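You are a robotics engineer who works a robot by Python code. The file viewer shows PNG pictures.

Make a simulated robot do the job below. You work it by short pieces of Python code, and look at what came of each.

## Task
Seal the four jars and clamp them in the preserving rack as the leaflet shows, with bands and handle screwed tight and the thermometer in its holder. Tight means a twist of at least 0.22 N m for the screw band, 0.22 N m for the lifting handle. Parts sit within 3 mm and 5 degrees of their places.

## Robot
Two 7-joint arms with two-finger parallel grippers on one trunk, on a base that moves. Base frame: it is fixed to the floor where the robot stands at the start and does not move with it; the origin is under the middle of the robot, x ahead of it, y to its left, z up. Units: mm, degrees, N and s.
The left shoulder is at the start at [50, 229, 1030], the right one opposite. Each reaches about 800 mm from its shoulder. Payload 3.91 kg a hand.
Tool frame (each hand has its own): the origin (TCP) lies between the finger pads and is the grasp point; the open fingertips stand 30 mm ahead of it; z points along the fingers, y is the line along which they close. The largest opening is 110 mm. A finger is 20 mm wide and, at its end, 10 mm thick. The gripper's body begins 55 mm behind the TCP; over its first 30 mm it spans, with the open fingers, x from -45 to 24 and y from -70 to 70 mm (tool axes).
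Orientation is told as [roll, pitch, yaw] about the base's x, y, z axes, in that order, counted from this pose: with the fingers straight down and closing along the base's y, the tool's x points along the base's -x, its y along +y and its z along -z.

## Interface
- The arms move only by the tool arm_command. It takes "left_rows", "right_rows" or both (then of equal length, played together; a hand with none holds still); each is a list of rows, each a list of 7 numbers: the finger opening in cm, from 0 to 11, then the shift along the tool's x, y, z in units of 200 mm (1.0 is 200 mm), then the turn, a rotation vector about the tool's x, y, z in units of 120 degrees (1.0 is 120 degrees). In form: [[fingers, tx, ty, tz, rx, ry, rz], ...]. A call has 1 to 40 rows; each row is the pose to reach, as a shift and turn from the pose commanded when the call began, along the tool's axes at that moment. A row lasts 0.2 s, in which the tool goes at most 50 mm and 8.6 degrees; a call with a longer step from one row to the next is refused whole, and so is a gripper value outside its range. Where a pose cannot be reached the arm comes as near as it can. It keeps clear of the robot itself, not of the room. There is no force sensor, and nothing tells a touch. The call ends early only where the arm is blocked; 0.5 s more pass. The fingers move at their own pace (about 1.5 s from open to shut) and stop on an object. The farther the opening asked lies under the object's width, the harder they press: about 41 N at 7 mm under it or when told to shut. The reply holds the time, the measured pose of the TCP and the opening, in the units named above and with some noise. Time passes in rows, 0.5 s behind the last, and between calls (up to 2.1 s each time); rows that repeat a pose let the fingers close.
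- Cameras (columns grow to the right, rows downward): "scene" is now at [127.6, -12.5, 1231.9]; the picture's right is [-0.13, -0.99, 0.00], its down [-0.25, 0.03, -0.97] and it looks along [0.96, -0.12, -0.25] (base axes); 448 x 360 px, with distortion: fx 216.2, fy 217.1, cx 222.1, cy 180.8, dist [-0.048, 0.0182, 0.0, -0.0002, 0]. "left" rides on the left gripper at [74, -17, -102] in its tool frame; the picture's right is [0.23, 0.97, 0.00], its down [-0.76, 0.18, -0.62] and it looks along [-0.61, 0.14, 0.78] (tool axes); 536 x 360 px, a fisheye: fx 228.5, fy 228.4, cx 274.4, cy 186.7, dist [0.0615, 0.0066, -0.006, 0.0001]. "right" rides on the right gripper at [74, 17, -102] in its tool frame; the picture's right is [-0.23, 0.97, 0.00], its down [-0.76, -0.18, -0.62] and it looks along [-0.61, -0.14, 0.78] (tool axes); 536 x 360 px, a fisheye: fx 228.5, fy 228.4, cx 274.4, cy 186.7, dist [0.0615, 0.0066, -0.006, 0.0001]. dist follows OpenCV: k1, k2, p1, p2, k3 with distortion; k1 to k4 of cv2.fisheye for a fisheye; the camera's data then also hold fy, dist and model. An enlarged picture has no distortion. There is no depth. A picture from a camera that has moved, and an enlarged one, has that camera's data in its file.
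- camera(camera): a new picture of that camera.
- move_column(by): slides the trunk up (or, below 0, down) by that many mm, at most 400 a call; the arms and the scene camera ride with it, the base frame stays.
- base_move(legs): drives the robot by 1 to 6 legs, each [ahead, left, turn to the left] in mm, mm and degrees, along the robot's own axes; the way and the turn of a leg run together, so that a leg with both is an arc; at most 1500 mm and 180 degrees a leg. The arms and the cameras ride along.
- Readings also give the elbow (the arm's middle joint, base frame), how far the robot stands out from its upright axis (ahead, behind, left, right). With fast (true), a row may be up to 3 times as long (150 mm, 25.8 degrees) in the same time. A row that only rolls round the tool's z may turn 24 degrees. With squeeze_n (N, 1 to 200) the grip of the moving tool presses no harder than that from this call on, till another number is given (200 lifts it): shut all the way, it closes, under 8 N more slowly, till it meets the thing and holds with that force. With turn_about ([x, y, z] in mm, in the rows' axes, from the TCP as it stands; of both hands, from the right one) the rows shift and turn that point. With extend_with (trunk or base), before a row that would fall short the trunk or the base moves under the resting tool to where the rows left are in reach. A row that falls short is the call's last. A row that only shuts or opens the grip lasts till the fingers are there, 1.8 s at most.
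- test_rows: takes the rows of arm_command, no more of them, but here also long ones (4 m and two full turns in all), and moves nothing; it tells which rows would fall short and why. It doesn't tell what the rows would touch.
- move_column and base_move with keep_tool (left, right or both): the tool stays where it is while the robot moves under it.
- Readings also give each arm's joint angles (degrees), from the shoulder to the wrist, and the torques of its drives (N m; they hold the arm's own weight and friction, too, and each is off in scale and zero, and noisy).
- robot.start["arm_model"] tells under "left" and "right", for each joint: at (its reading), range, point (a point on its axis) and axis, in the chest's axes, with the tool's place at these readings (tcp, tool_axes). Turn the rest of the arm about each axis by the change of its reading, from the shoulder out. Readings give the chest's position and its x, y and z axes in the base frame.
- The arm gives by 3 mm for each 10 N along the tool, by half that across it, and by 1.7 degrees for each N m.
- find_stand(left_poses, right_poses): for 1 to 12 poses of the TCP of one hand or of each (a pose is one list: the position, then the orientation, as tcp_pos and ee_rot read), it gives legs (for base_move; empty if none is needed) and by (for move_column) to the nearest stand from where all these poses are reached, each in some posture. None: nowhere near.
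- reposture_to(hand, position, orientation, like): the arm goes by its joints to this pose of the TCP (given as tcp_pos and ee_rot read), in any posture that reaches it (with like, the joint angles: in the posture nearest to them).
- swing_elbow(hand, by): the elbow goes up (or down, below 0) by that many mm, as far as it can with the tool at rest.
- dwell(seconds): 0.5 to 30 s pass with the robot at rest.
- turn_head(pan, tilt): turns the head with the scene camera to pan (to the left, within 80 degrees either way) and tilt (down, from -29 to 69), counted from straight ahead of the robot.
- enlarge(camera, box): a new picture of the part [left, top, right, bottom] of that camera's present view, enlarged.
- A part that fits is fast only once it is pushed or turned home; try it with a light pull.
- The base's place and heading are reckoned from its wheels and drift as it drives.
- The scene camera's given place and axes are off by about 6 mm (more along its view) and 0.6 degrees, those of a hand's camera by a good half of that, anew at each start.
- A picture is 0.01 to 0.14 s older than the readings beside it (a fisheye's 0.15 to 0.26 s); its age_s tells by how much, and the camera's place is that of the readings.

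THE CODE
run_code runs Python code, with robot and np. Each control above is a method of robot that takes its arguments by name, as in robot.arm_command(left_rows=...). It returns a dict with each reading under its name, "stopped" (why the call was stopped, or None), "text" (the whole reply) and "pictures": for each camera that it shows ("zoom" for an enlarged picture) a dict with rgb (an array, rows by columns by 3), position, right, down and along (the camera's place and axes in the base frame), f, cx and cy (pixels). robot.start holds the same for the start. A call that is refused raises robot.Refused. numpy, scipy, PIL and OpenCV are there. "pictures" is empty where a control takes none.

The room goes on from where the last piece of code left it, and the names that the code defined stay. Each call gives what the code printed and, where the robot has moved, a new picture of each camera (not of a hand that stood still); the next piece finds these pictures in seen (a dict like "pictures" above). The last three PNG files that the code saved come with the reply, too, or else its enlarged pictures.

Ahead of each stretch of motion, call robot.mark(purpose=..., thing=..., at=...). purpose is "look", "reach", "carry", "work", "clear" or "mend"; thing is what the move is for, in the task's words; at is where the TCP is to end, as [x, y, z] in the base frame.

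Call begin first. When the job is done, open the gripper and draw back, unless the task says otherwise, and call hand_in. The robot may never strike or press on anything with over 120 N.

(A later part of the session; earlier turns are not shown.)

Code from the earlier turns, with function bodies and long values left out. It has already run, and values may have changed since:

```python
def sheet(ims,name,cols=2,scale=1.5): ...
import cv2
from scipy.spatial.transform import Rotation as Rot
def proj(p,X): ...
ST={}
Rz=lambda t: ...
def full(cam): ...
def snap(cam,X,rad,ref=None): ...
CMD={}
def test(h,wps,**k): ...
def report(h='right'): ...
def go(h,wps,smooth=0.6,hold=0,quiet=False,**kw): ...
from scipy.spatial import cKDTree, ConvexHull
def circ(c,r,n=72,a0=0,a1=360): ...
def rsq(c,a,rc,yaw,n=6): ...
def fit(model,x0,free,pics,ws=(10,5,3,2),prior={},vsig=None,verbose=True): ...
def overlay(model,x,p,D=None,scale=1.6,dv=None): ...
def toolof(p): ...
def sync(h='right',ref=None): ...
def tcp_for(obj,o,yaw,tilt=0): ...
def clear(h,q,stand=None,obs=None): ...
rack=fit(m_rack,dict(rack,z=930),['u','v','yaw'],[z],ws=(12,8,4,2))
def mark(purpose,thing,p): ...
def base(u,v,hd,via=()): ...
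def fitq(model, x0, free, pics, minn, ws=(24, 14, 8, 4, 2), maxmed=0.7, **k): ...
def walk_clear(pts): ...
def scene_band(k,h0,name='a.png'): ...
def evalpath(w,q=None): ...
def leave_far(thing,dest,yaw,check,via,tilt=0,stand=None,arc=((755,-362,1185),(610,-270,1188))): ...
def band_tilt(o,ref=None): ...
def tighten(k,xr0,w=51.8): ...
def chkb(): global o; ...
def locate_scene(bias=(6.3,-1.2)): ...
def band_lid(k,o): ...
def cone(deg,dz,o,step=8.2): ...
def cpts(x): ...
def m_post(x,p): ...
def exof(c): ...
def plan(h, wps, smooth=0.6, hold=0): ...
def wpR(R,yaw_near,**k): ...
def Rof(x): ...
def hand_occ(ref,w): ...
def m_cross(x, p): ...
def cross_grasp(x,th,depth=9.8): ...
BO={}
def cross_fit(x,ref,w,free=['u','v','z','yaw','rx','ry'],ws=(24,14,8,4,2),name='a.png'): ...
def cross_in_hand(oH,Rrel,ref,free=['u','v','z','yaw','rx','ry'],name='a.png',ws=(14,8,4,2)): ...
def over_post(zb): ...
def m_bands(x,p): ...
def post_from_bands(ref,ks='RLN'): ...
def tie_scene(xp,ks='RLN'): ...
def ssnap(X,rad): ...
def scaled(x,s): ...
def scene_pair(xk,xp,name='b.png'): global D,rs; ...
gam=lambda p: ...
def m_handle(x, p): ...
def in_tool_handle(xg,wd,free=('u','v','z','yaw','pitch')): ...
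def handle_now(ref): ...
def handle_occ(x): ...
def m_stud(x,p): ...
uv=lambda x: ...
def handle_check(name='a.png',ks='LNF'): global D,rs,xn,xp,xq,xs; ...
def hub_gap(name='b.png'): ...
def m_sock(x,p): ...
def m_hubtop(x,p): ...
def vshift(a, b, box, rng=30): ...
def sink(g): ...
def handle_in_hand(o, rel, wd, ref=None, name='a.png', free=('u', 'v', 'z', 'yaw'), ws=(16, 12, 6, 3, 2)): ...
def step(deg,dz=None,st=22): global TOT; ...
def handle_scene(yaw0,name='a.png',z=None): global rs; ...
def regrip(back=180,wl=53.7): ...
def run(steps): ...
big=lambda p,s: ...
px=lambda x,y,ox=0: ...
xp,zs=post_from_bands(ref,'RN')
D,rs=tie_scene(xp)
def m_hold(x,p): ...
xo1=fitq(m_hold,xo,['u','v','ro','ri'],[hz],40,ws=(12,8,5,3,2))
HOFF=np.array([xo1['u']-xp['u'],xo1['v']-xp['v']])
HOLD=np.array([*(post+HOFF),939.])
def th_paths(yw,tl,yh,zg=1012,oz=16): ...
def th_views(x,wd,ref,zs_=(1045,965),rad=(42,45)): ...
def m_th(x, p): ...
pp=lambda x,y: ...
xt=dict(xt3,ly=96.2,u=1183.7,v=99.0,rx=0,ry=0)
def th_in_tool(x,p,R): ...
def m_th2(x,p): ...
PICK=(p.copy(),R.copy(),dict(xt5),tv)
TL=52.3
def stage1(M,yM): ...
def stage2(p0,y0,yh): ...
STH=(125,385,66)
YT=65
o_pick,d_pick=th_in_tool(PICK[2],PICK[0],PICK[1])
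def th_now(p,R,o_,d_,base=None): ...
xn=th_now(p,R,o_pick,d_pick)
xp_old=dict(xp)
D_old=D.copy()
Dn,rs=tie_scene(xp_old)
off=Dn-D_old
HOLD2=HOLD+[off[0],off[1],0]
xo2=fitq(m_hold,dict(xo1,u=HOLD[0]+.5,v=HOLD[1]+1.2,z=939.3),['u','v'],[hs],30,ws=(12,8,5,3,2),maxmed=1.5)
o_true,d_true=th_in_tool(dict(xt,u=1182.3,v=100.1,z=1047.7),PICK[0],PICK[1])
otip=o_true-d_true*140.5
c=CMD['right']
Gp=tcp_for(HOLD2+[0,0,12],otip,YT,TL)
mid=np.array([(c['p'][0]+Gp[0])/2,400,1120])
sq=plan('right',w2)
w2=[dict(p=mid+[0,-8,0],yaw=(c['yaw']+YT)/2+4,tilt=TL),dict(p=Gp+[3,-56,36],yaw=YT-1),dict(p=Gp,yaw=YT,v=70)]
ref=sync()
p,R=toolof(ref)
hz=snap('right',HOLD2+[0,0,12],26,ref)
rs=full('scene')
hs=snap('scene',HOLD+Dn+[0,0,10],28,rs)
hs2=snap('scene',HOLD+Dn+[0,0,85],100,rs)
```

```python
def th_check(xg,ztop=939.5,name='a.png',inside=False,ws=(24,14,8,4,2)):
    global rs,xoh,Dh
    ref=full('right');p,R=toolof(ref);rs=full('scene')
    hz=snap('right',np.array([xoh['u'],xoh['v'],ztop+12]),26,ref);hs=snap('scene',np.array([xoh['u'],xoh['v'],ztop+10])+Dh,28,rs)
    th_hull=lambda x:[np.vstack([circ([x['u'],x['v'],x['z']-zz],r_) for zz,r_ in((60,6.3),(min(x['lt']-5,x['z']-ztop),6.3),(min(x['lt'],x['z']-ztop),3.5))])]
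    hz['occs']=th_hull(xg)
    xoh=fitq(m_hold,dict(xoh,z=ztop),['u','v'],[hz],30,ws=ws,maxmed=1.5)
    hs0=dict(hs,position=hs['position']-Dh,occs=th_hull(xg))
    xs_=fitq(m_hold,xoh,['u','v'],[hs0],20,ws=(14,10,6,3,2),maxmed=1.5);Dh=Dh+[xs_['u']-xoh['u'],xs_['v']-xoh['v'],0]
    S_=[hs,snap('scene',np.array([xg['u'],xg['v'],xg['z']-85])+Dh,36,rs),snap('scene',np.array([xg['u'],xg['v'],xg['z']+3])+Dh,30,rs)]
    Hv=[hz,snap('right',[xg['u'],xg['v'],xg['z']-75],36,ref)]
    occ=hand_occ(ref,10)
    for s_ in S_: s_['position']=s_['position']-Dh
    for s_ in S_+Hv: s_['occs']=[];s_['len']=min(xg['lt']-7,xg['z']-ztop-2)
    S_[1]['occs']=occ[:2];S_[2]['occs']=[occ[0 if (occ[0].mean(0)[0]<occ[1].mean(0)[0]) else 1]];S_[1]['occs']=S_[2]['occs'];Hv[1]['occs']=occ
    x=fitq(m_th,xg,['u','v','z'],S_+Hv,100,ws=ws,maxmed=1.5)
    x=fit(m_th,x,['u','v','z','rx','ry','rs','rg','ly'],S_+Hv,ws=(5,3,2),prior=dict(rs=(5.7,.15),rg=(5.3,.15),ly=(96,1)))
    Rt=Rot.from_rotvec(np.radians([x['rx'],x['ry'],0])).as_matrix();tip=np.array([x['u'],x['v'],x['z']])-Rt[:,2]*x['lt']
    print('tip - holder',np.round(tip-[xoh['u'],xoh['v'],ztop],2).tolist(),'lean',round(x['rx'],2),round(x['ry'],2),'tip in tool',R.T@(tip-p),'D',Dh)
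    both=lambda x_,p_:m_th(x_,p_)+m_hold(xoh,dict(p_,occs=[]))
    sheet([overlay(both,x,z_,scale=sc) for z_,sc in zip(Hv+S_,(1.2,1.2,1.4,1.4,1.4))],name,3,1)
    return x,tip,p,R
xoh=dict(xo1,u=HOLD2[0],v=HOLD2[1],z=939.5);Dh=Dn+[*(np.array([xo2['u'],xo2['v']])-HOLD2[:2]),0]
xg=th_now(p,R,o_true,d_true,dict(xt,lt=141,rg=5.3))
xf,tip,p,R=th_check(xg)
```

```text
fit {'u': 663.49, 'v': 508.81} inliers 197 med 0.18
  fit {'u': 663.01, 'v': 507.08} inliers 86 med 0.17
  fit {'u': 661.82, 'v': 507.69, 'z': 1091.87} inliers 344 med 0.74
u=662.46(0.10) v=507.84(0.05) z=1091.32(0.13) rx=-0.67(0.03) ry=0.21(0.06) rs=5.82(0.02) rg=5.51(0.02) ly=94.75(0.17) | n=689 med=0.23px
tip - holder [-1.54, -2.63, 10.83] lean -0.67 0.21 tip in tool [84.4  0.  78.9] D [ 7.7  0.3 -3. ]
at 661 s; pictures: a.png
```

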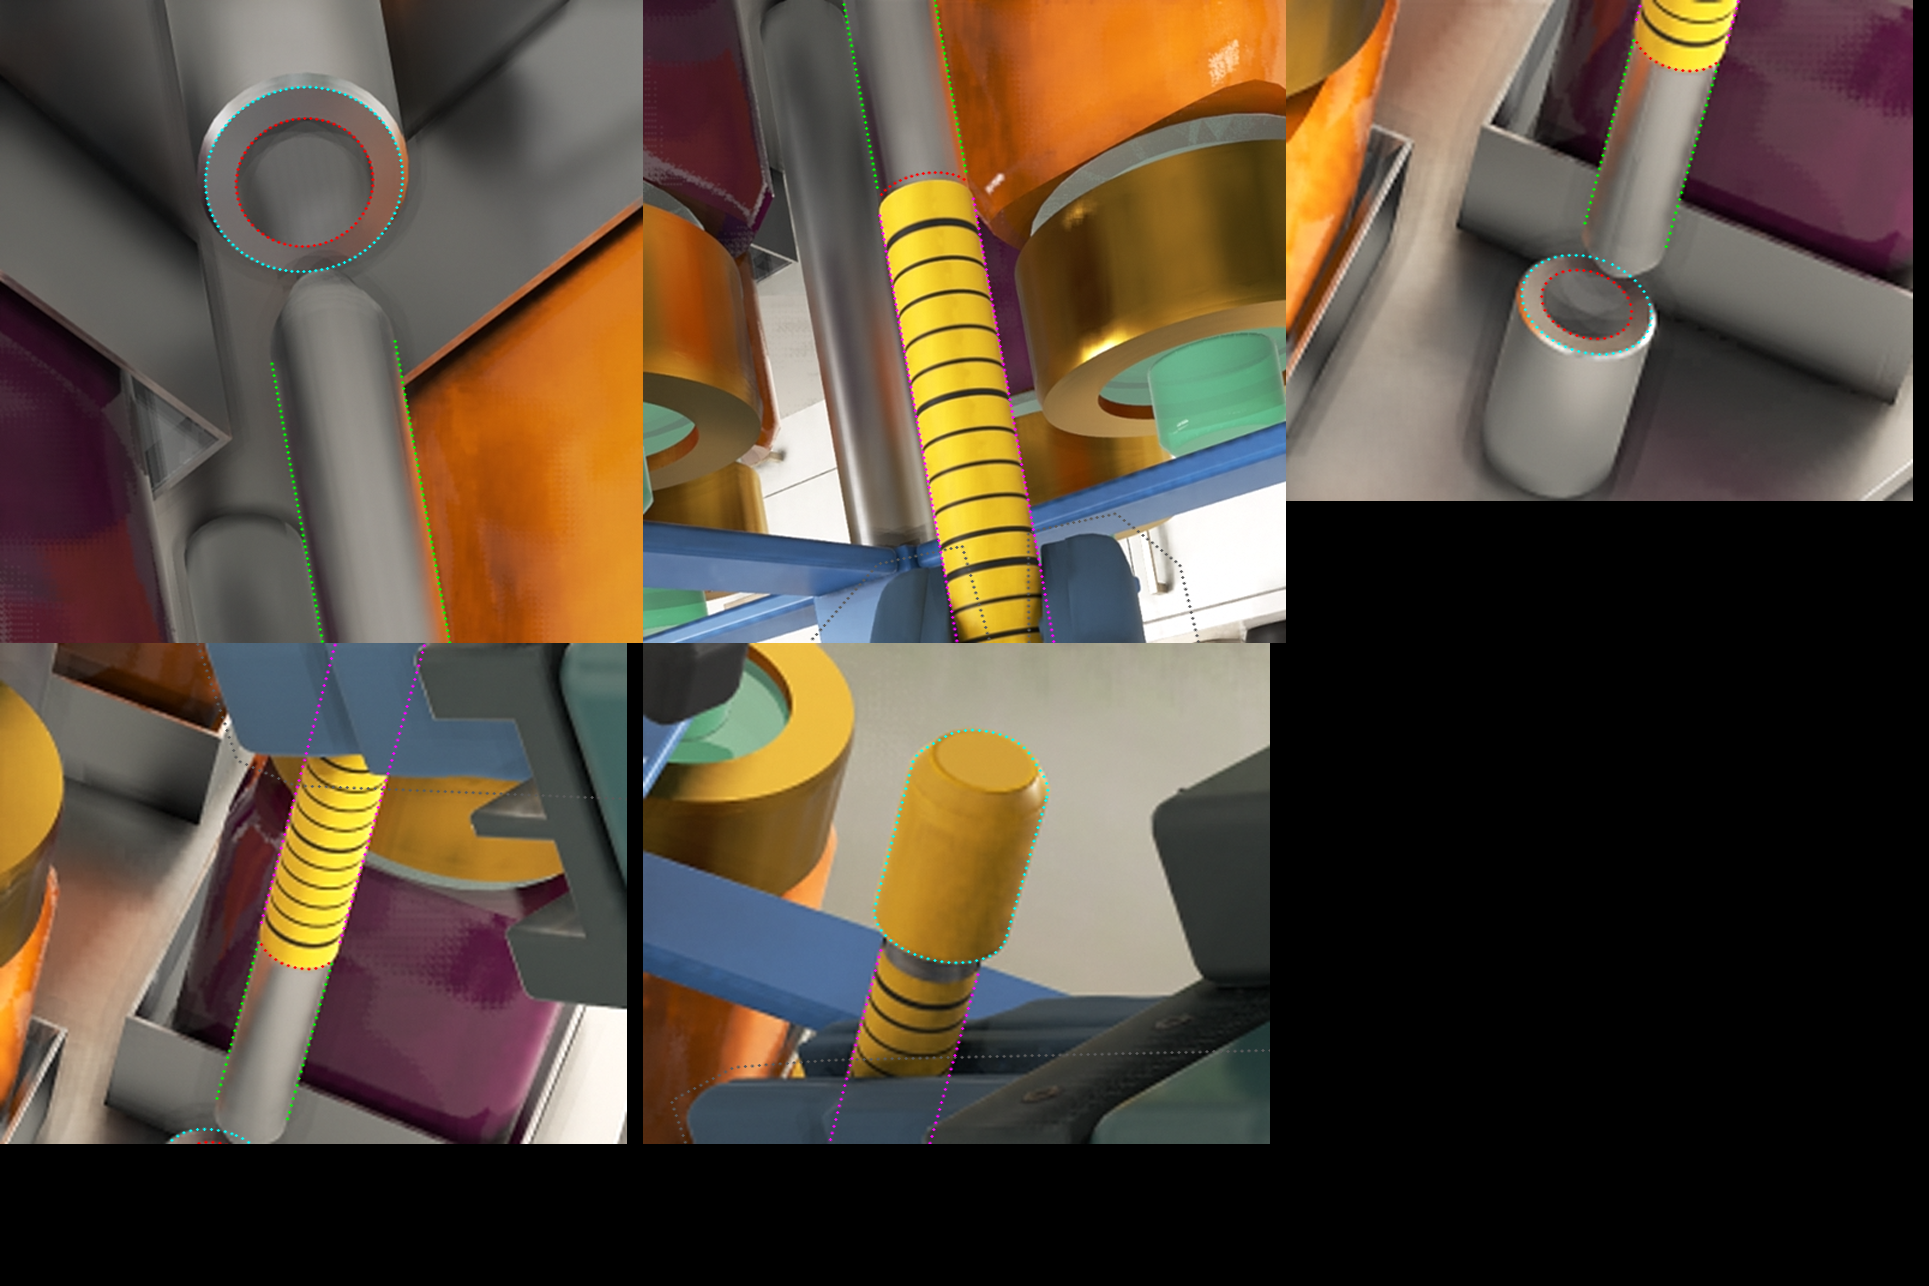

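```python
def th_move(xf,tip,p,R,dz,k_rot=0.9,v=15,kxy=1.0):
    c=CMD['right'];o_t=R.T@(tip-p)
    Rn=Rot.from_rotvec(np.radians([-xf['rx']*k_rot,-xf['ry']*k_rot,0])).as_matrix()@c['R']
    tip_c=c['p']+c['R']@o_t;new=tip_c+[kxy*(xoh['u']-tip[0]),kxy*(xoh['v']-tip[1]),dz]
    go('right',[wpR(Rn,c['yaw'],p=new-Rn@o_t,v=v,keep=True)],hold=1)
    p2,R2=toolof(full('right'));o2_,d2_=th_in_tool(xf,p,R);return th_now(p2,R2,o2_,d2_,xf)
xg=th_move(xf,tip,p,R,-8.5)
xf,tip,p,R=th_check(xg,ws=(14,10,6,3,2))
```

```text
t=662.4 right tcp [ 658.9  498.7 1055.5] err [ 0.3 -0.1 -1.3] rot err [0.1, 0.07, -0.08] w 9.8 elbow [ 548.6   90.3 1289.8] chest z 1284.7
  q [  84.4  121.3 -114.6  136.1   26.8  -22.7   52.9] tau [-1.47, 0.83, 5.12, 1.33, -0.08, 0.55, 0.07] 
  fit {'u': 664.35, 'v': 509.53} inliers 133 med 0.22
  fit {'u': 663.43, 'v': 508.8} inliers 67 med 0.17
  fit {'u': 665.28, 'v': 509.59, 'z': 1082.82} inliers 582 med 0.31
u=665.23(0.11) v=509.73(0.05) z=1082.78(0.14) rx=-0.01(0.04) ry=0.06(0.06) rs=5.85(0.02) rg=5.52(0.02) ly=94.18(0.16) | n=707 med=0.25px
tip - holder [0.73, 0.16, 2.28] lean -0.01 0.06 tip in tool [84.1 -0.1 79.6] D [ 6.7 -0.4 -3. ]
at 662 s; pictures: scene, right, a.png
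```

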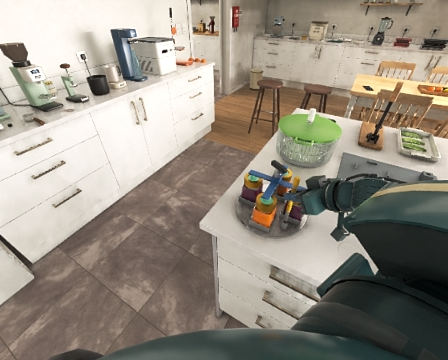

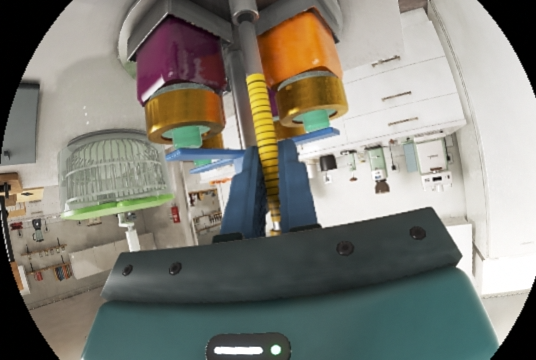

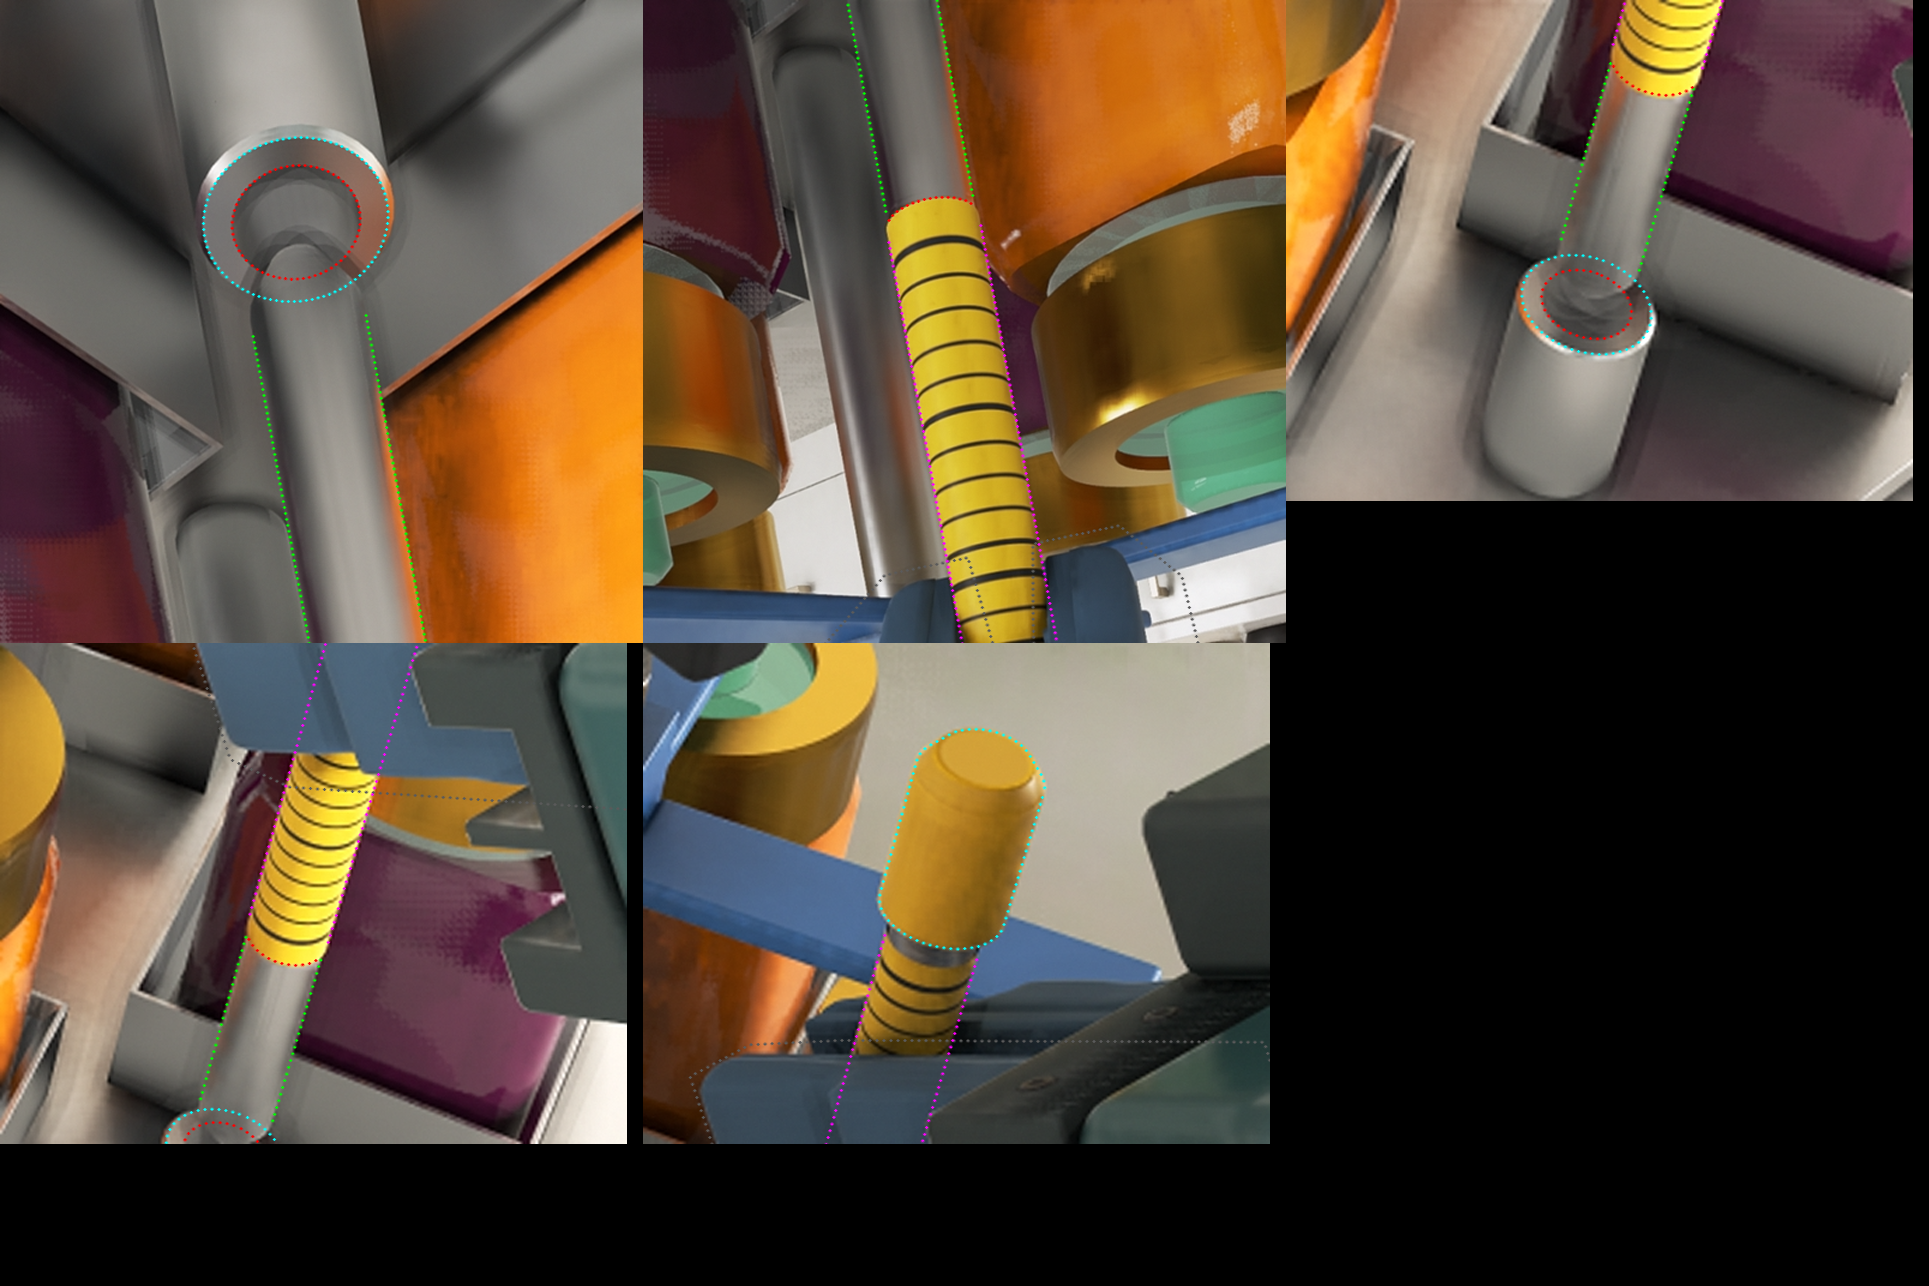

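```python
xg=th_move(xf,tip,p,R,-17,k_rot=0,v=22,kxy=0.8)
xf,tip,p,R=th_check(xg,ws=(14,10,6,3,2))
```

```text
t=664.2 right tcp [ 658.4  498.9 1038.9] err [ 0.5  0.2 -0.9] rot err [0.1, 0.07, 0.02] w 9.8 elbow [ 548.8   90.  1276.5] chest z 1283.8
  q [  88.8  120.9 -120.6  134.8   23.2  -22.7   53.6] tau [-0.45, -0.32, 4.72, 0.95, -0.22, 0.6, 0.2] 
  fit {'u': 663.68, 'v': 509.19} inliers 86 med 0.19
  fit {'u': 664.42, 'v': 509.58} inliers 37 med 0.17
  fit {'u': 664.19, 'v': 509.2, 'z': 1065.97} inliers 542 med 0.21
u=664.25(0.12) v=509.16(0.06) z=1065.25(0.15) rx=0.01(0.04) ry=0.13(0.07) rs=5.84(0.02) rg=5.51(0.02) ly=93.45(0.16) | n=690 med=0.21px
tip - holder [0.24, 0.01, -15.25] lean 0.01 0.13 tip in tool [84.6 -0.  79.7] D [ 7.5 -0.  -3. ]
at 664 s; pictures: scene, right, a.png
```

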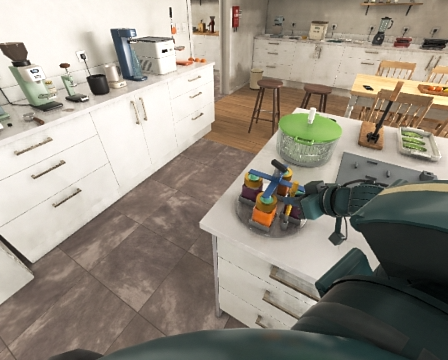

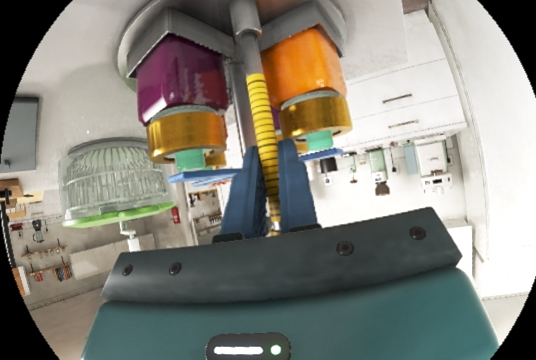

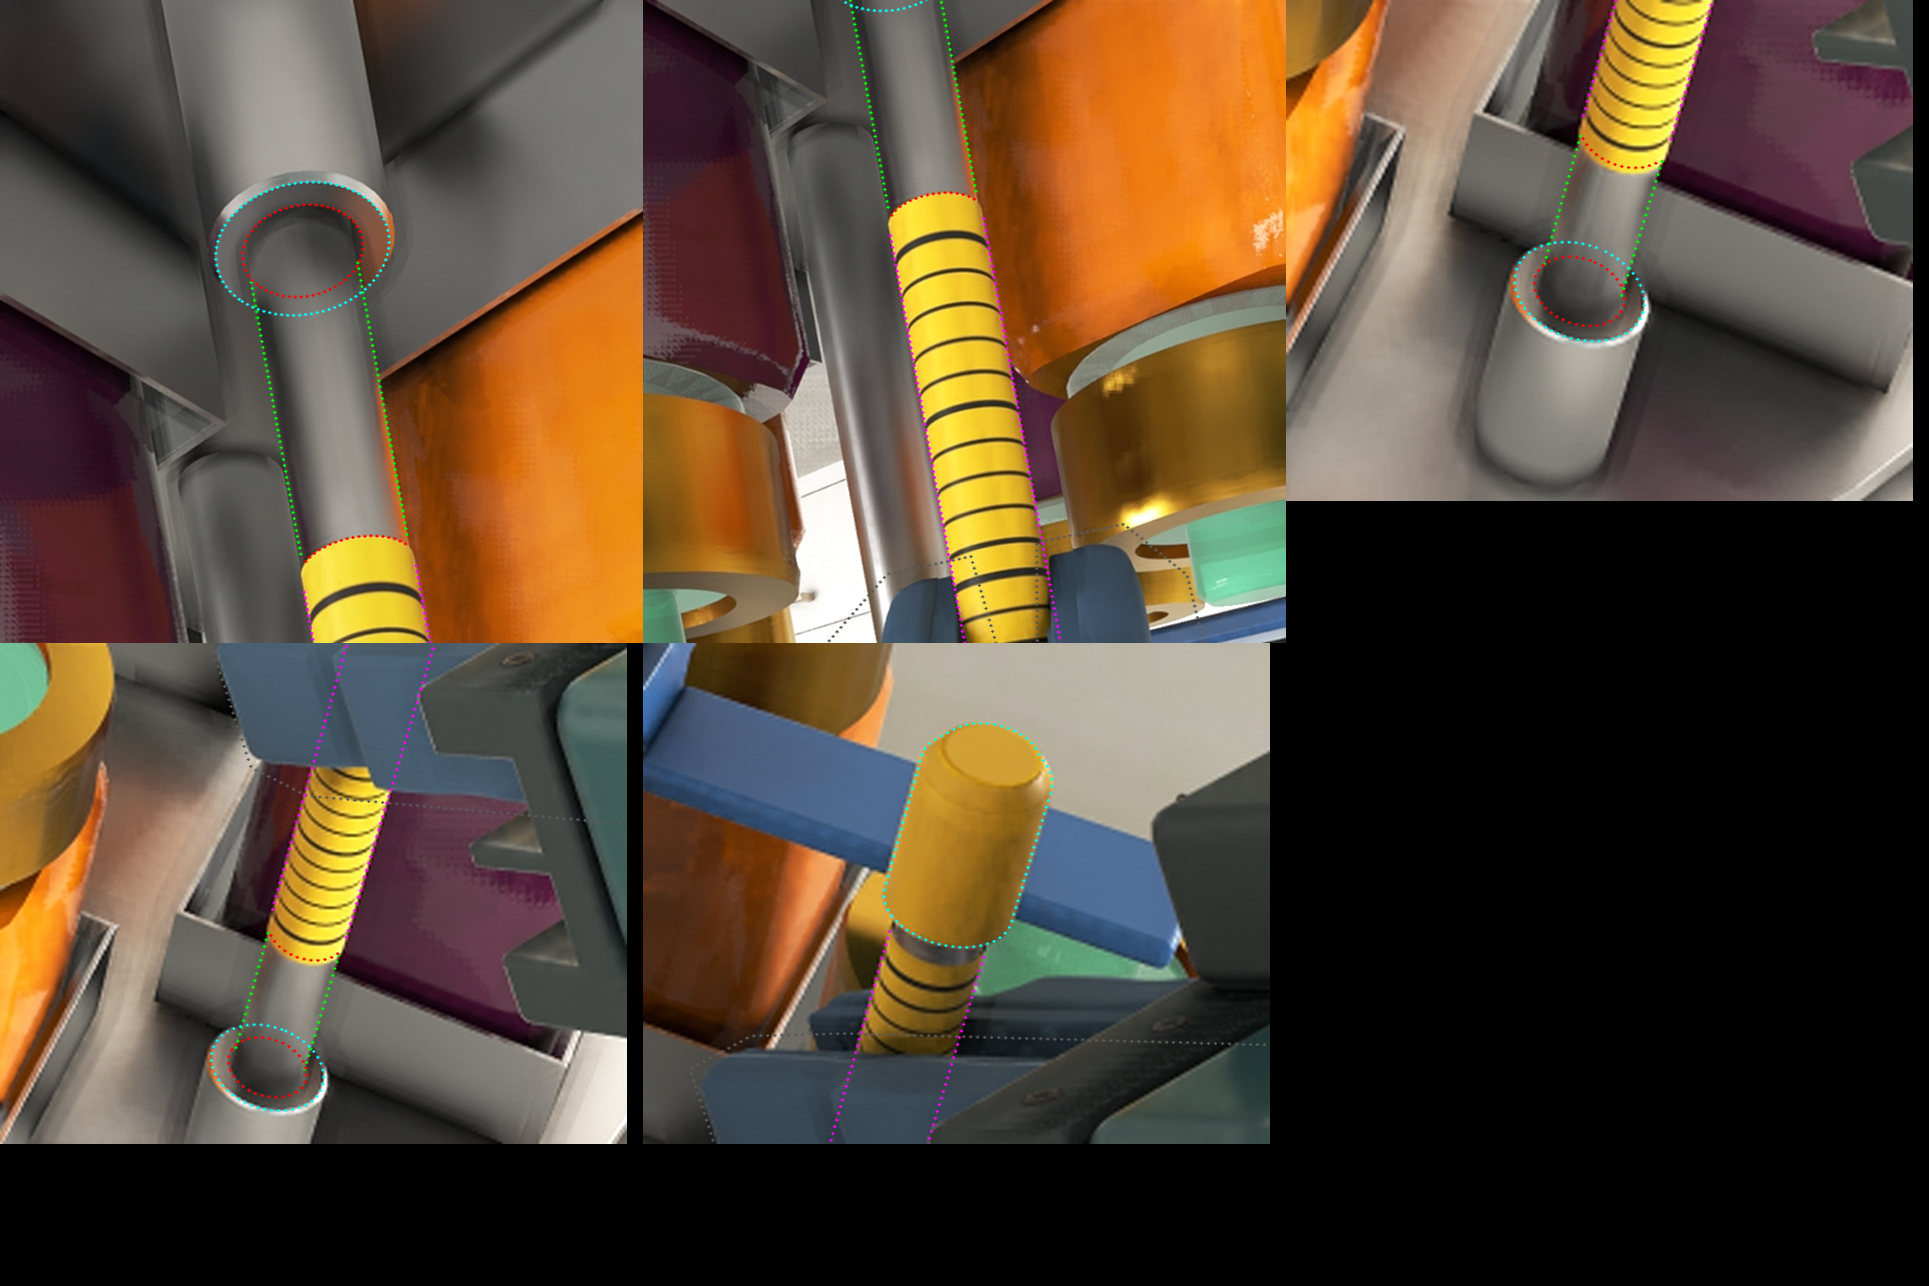

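```python
print(rack)
depth0=tip[2]-939.5;tau0=np.array(ST['right_joint torques'])
xg=th_move(xf,tip,p,R,-16,k_rot=0,v=18,kxy=0.5)
xf,tip,p,R=th_check(xg,ws=(18,12,6,3,2));print('went',tip[2]-939.5-depth0)
```

```text
{'u': 728.2, 'v': 575.0, 'z': 930, 'yaw': 0.55, 'd': 73.91977302932024, 'a': 32.62267172173671, 'hd': 65.81387996150052, 'hz': 8.813351500666892, 'hr': 9.476601181479412, 'hi': 6.0249487575995815, 'dz': 20, 'R': 122}
t=666.2 right tcp [ 657.5  497.8 1023.4] err [-0.3 -0.9 -0.4] rot err [0.1, 0.07, 0.12] w 9.8 elbow [ 549.9   90.3 1264.2] chest z 1283.8
  q [  92.5  120.5 -126.2  133.3   19.1  -22.3   55.3] tau [-0.27, 0.11, 4.38, 1.25, -0.23, 0.54, 0.14] 
  fit {'u': 662.96, 'v': 506.8} inliers 104 med 0.23
  fit {'u': 663.76, 'v': 509.2} inliers 50 med 0.22
  fit {'u': 663.51, 'v': 506.25, 'z': 1048.96} inliers 447 med 0.39
u=663.51(0.13) v=506.33(0.06) z=1049.31(0.17) rx=-0.08(0.05) ry=0.18(0.09) rs=5.75(0.02) rg=5.41(0.03) ly=93.81(0.18) | n=611 med=0.26px
tip - holder [0.11, -0.67, -31.19] lean -0.08 0.18 tip in tool [84.9  0.3 76.8] D [ 8.3  2.3 -3. ]
went -15.936198330342336
at 666 s; pictures: scene, right, a.png
```

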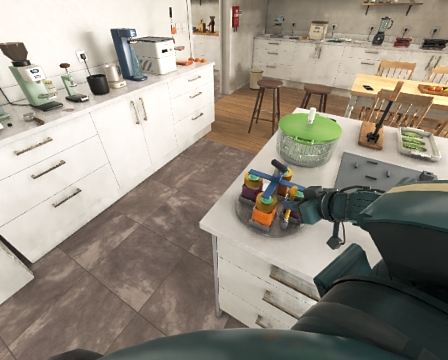

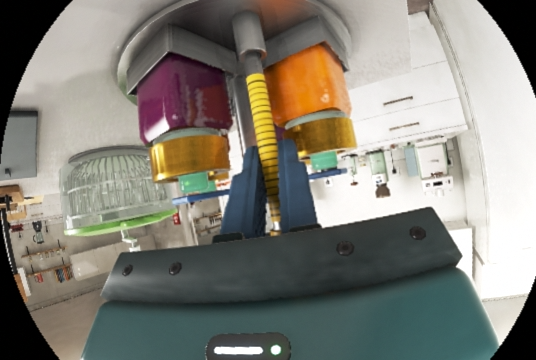

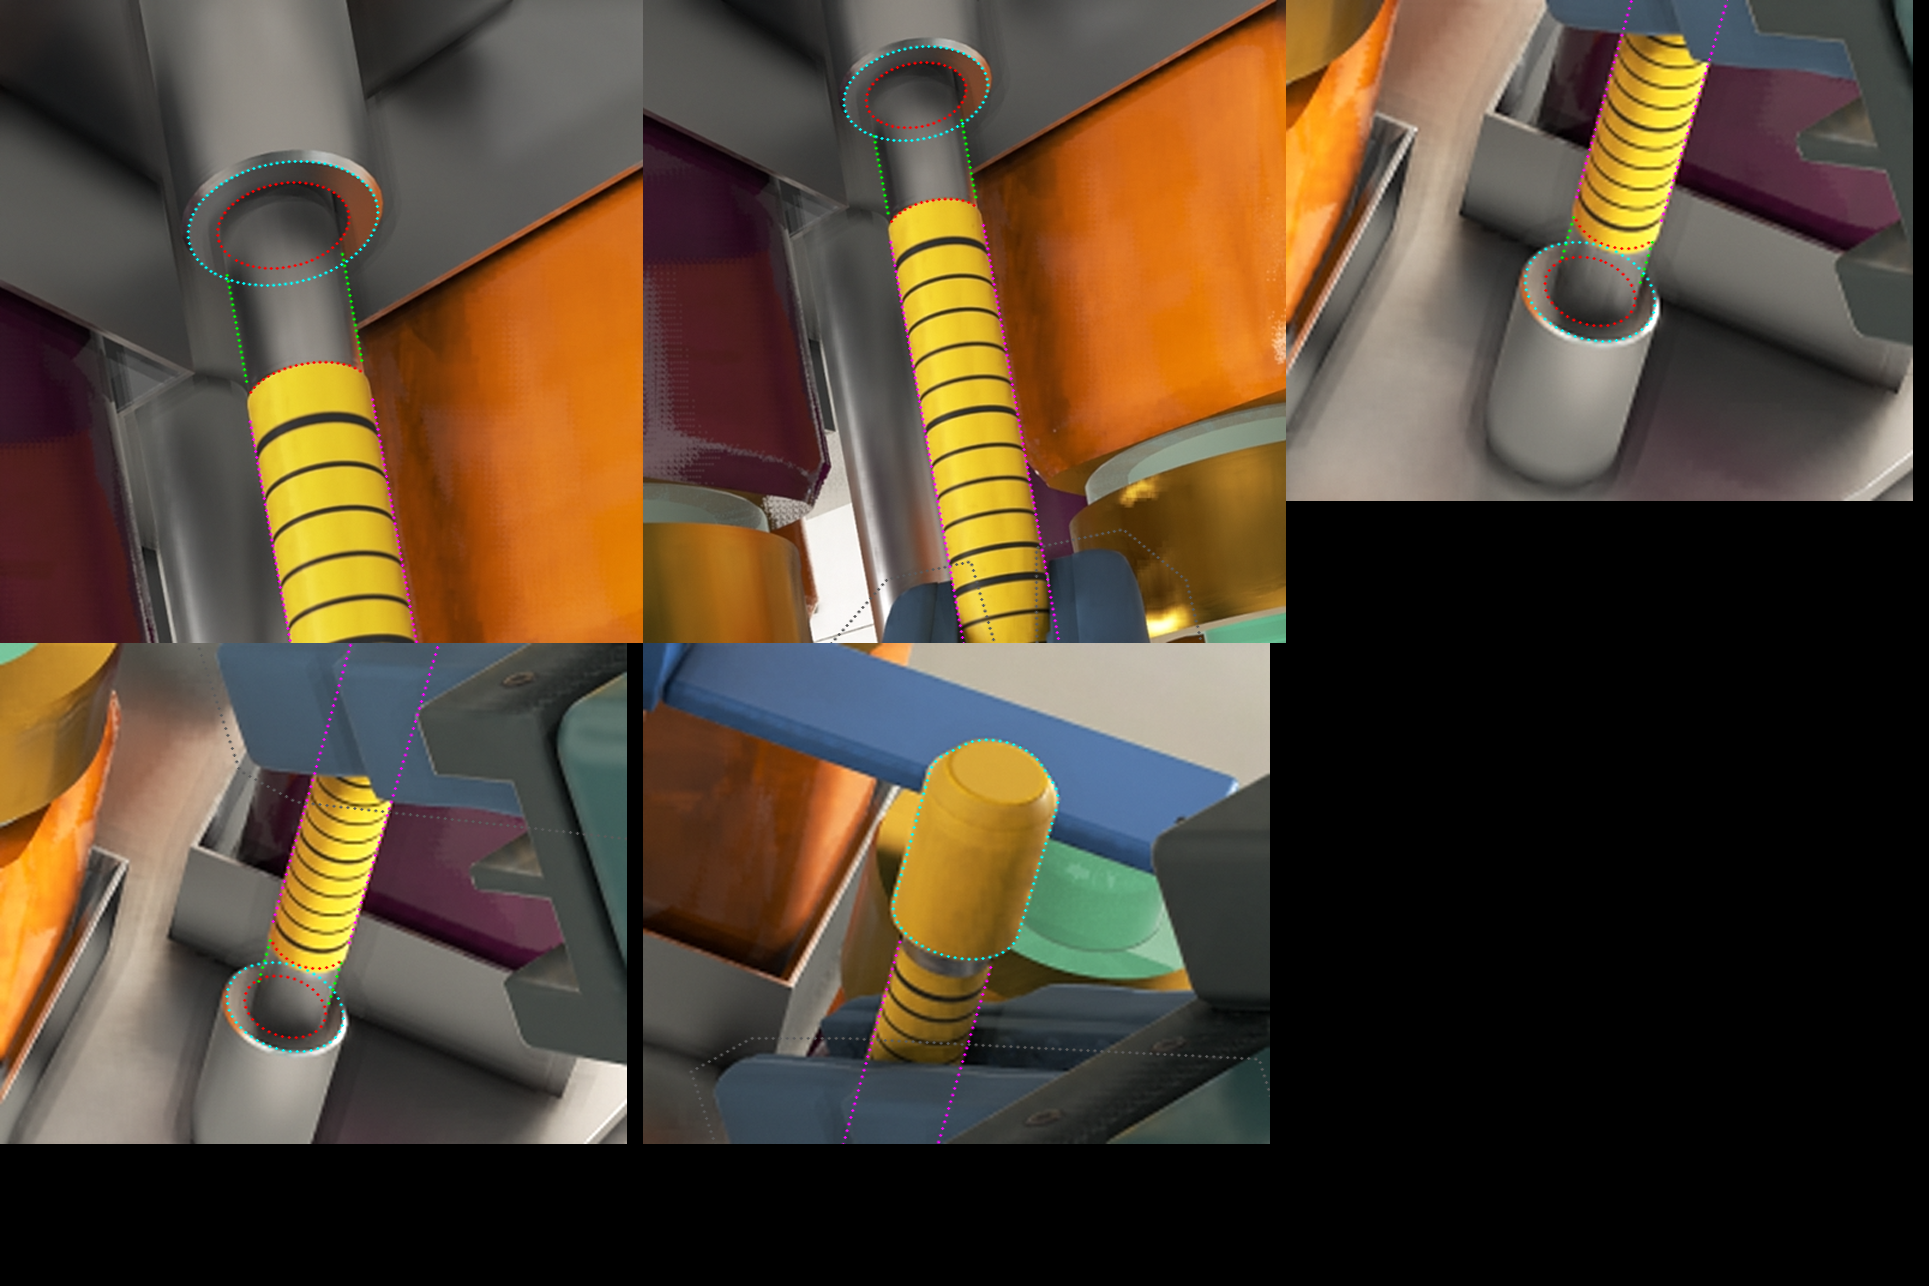

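```python
def th_height():
    global rs
    rs=full('scene');s=snap('scene',np.array([663.5,509,950])+[7.5,0,-3],26,rs);s2=snap('scene',np.array([663.5,509,1056])+[7.5,0,-3],26,rs)
    for s_ in(s,s2): s_['position']=s_['position']-[7.5,0,-3];s_['len']=100
    s['occs']=[np.vstack([circ([663.5,509,zz],6.3) for zz in(940,1000)])]
    h=fitq(m_hold,dict(xoh,u=663.7,v=509.2),['u','v'],[s],20,ws=(14,10,6,3,2),maxmed=1.5);s['occs']=[];s2['occs']=[]
    x=fitq(m_th,dict(xf,u=h['u'],v=h['v'],z=th_height.z,rx=0,ry=0,ly=95),['z','v'],[s2],30,ws=(20,12,6,3,2),maxmed=1.5);th_height.z=x['z']
    print('cap underside over rim',round(x['z']-939.5,2),'cap dv',round(x['v']-h['v'],2));return s,s2,x,h
th_height.z=1049
A0=th_height()
mark('work','thermometer',CMD['right']['p']-[0,0,3])
c=CMD['right'];go('right',[dict(p=c['p']+[0.1,0.3,-5],v=10,keep=True)],hold=1)
th_height.z-=2;A1=th_height()
sheet([big(A0[0],1.8),big(A1[0],1.8),overlay(m_th,A0[2],A0[1],scale=1.8),overlay(m_th,A1[2],A1[1],scale=1.8)],'a.png',2,1)
```

```text
fit {'u': 663.74, 'v': 509.15} inliers 41 med 0.2
  fit {'z': 1049.77, 'v': 508.54} inliers 96 med 0.71
cap underside over rim 110.27 cap dv -0.6
t=667.7 right tcp [ 658.   498.9 1021.1] err [ 0.1 -0.1  2.3] rot err [0.2, -0.18, 0.08] w 9.7 elbow [ 550.7   91.8 1261.3] chest z 1283.9
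  q [  93.7  120.4 -127.6  132.9   17.9  -22.3   55.7] tau [-1.4, -0.53, 2.85, 0.56, 0.07, 0.28, 0.2] 
  fit {'u': 663.64, 'v': 509.11} inliers 39 med 0.21
  fit {'z': 1047.04, 'v': 509.41} inliers 91 med 0.91
cap underside over rim 107.54 cap dv 0.3
at 668 s; pictures: scene, a.png
```

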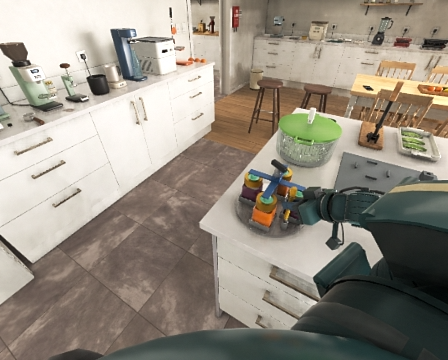

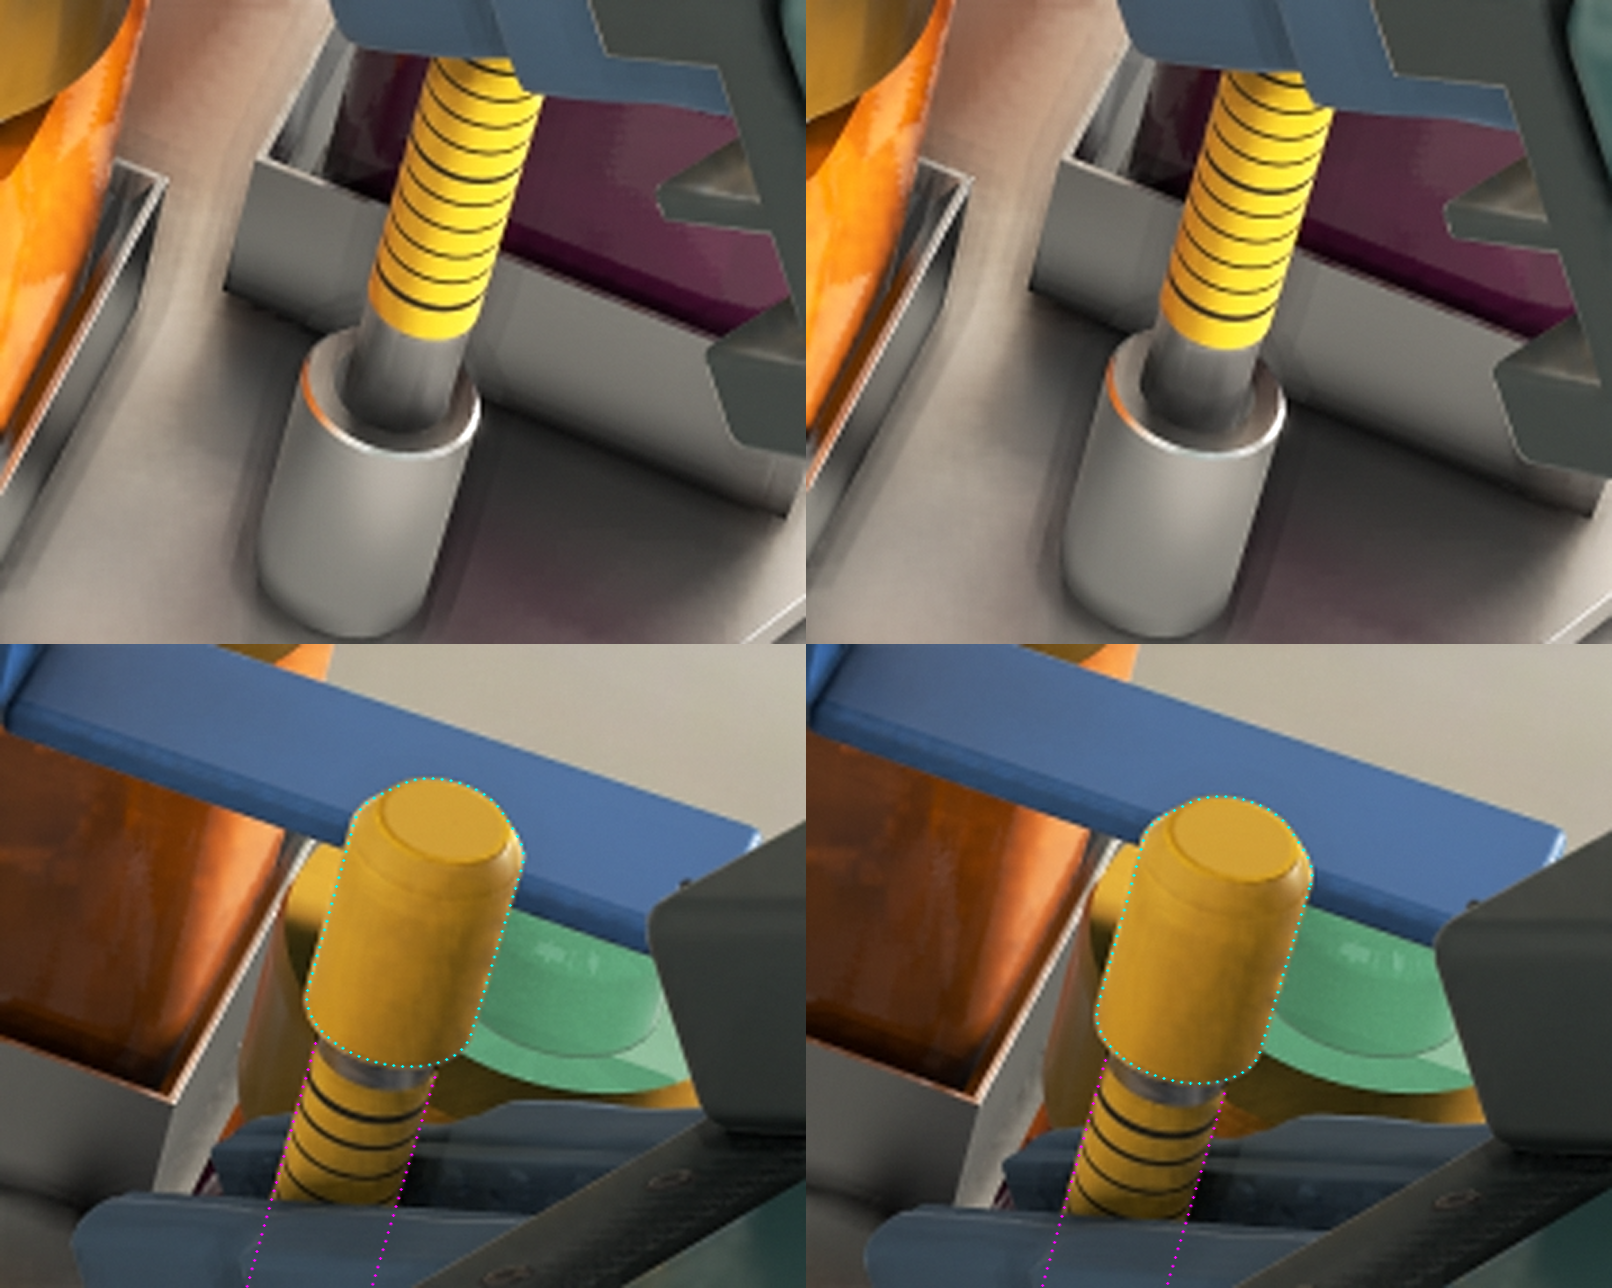

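```python
c=CMD['right'];go('right',[dict(p=c['p']+[0,0,-4],v=10,keep=True)],hold=1)
A2=th_height()
def yellow_end(s):
    a_=np.asarray(s['rgb']).astype(float);m=(a_[...,0]>150)&(a_[...,1]>120)&(a_[...,2]<0.5*a_[...,0]);m[:,:200]=0;m[:,260:]=0
    ys=[np.nonzero(m[:,x_])[0].max() for x_ in range(226,244) if m[:,x_].any()];return float(np.mean(ys))
print([ (A[0]['box'],round(yellow_end(A[0]),2)) for A in(A0,A1,A2)],proj(A2[0],np.array([[663.5,509,953],[663.5,509,952.]])))
sheet([big(A1[0],1.8),big(A2[0],1.8)],'a.png',2,1)
```

```text
t=669.0 right tcp [ 658.4  498.6 1020.1] err [ 0.4 -0.4  5.3] rot err [0.39, -0.74, 0.12] w 9.7 elbow [ 549.9   93.5 1260.1] chest z 1283.4
  q [  94.7  120.5 -128.7  132.9   16.8  -22.5   56. ] tau [-4.93, -0.32, -0.21, 0.12, 0.71, -0.17, 0.34] 
  fit {'u': 663.78, 'v': 509.18} inliers 38 med 0.22
  fit {'z': 1046.11, 'v': 510.46} inliers 97 med 0.5
cap underside over rim 106.61 cap dv 1.28
[([276, 209, 295, 228], 187.0), ([276, 209, 295, 228], 192.72), ([276, 209, 295, 228], 192.61)] [[229.2 170.6]
 [228.2 174. ]]
at 669 s; pictures: scene, a.png
```

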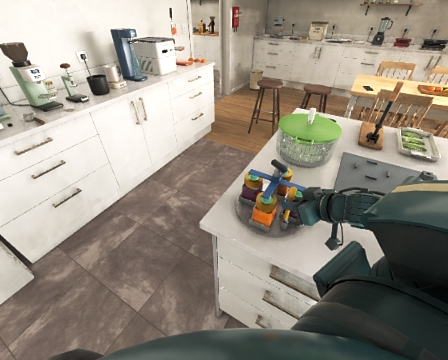

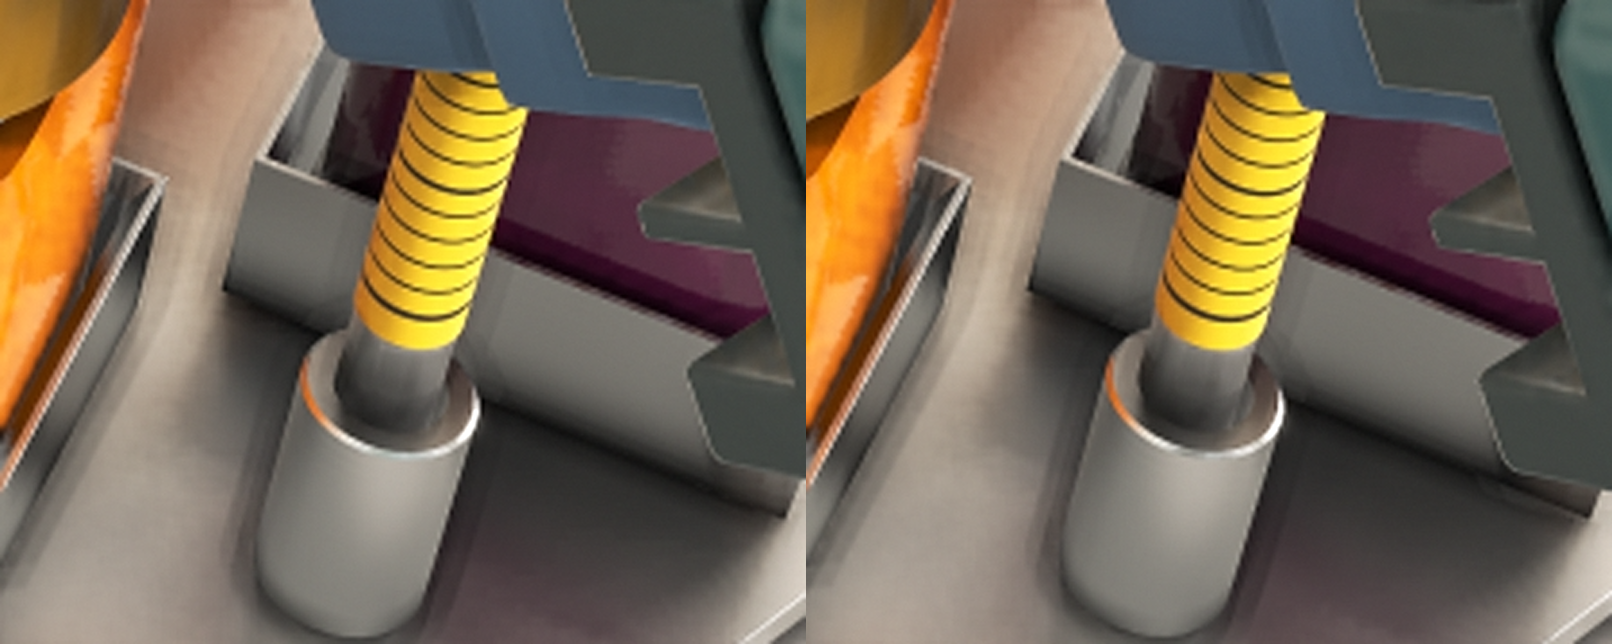

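```python
c=CMD['right'];f=Rz(c['yaw'])@[1,0,0]
P_=np.array([xoh['u']+.5,xoh['v']+2.4,0])-[*HOFF,0]   # post in the present frame
obs=[]
for k in 'RN':
    for zz in np.arange(982,1008,2.): obs.append(circ([P_[0]+BO[k][0],P_[1]+BO[k][1],zz],29.5))
    for zz in np.arange(940,980,3.): obs.append(rsq([P_[0]+BO[k][0],P_[1]+BO[k][1],zz],29,2,0))
g_=np.mgrid[-11:11.1:2,0:90:2,1020:1026:2.5].reshape(3,-1).T
obs.append(np.c_[P_[0]+g_[:,0],P_[1]-g_[:,1],g_[:,2]]);obs.append(np.c_[P_[0]-g_[:,1],P_[1]+g_[:,0],g_[:,2]])
OT=cKDTree(np.vstack(obs))
def fing(wd): return np.array([[x_,s_*(wd/2+t_),z_] for s_ in(-1,1) for x_ in(-10,0,10) for z_ in np.arange(-55,32,4.) for t_ in((0,10) if z_>14 else (0,17))]+[[x_,y_,z_] for x_ in(-45,0,24) for y_ in np.arange(-70,71,10) for z_ in(-55,-85)])
w3=[dict(p=c['p']+[0,0,5.5],v=14,keep=True),dict(w=24,T=0.5,keep=True),dict(p=c['p']-f*45+[0,0,32],v=70,keep=True),dict(p=c['p']-f*45+[70,-80,110],yaw=c['yaw']-12,v=160,w=60)]
sq=plan('right',w3,smooth=0.4)
for s_ in sq:
    X=s_['p']+fing(s_['w'])@s_['R'].T;th_d=np.hypot(X[:,0]-663.6,X[:,1]-509.2)[X[:,2]<1078].min() if (X[:,2]<1078).any() else 99
    print(np.round(s_['p']-c['p']).tolist(),s_['w'],'rack',round(OT.query(X)[0].min(),1),'thermo',round(th_d,1))
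print(evalpath(w3),test('right',w3))
```

```text
[0.0, -0.0, 1.0] 6.5 rack 13.8 thermo 2.8
[0.0, -0.0, 2.0] 6.5 rack 13.9 thermo 2.8
[0.0, -0.0, 5.0] 6.5 rack 14.3 thermo 2.8
[0.0, -0.0, 5.0] 24 rack 11.2 thermo 11.4
[-0.0, -0.0, 6.0] 24 rack 11.5 thermo 11.3
[-2.0, -4.0, 8.0] 24 rack 14.3 thermo 11.3
[-6.0, -13.0, 14.0] 24 rack 18.9 thermo 11.3
[-11.0, -24.0, 21.0] 24 rack 27.8 thermo 14.4
[-15.0, -35.0, 28.0] 24 rack 37.7 thermo 23.3
[-11.0, -48.0, 40.0] 60 rack 41.6 thermo 35.8
[3.0, -66.0, 56.0] 60 rack 59.3 thermo 38.9
[19.0, -84.0, 74.0] 60 rack 80.9 thermo 54.3
[35.0, -103.0, 93.0] 60 rack 92.4 thermo 99
[47.0, -116.0, 106.0] 60 rack 103.2 thermo 99
[51.0, -121.0, 110.0] 60 rack 107.6 thermo 99
{'rows': 16, 'arm': [75, 318], 'hand': 71, 'err': 0.0, 'j4': 139, 'j7': 51} (16, 'every row is in reach')
at 669 s; pictures: scene
```

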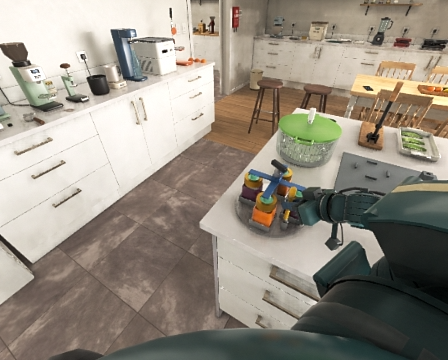

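```python
mark('clear','thermometer',w3[-1]['p'])
go('right',w3,smooth=0.4,hold=1)
th_height.z=1047;A3=th_height();print(yellow_end(A3[0]),A3[0]['box'])
rs=full('scene');ref=full('right')
s_all=snap('scene',np.array([736,575,990]),150,rs);h_all=snap('right',np.array([715,560,990]),130,ref)
rl=full('left');l_all=snap('left',np.array([728,575,990]),150,rl)
sheet([cv2.resize(gam(z),None,fx=s_,fy=s_,interpolation=cv2.INTER_CUBIC) for z,s_ in((s_all,2),(h_all,1.7),(l_all,1.7),(A3[0],2))],'a.png',2,1)
```

```text
t=672.7 right tcp [ 709.5  379.2 1125.4] err [0.8 0.8 0.6] rot err [0.12, 0.22, 0.43] w 59.7 elbow [ 459.6   76.  1422.1] chest z 1283.6
  q [ 54.2 143.4 -92.8 133.7  39.4  -0.5  56.4] tau [-3.0, 5.93, 3.94, -1.62, 0.07, 0.46, 0.14] 
  fit {'u': 663.64, 'v': 509.12} inliers 40 med 0.16
  fit {'z': 1043.66, 'v': 505.53} inliers 66 med 0.61
cap underside over rim 104.16 cap dv -3.59
200.05555555555554 [276, 209, 295, 228]
at 673 s; pictures: scene, right, a.png
```

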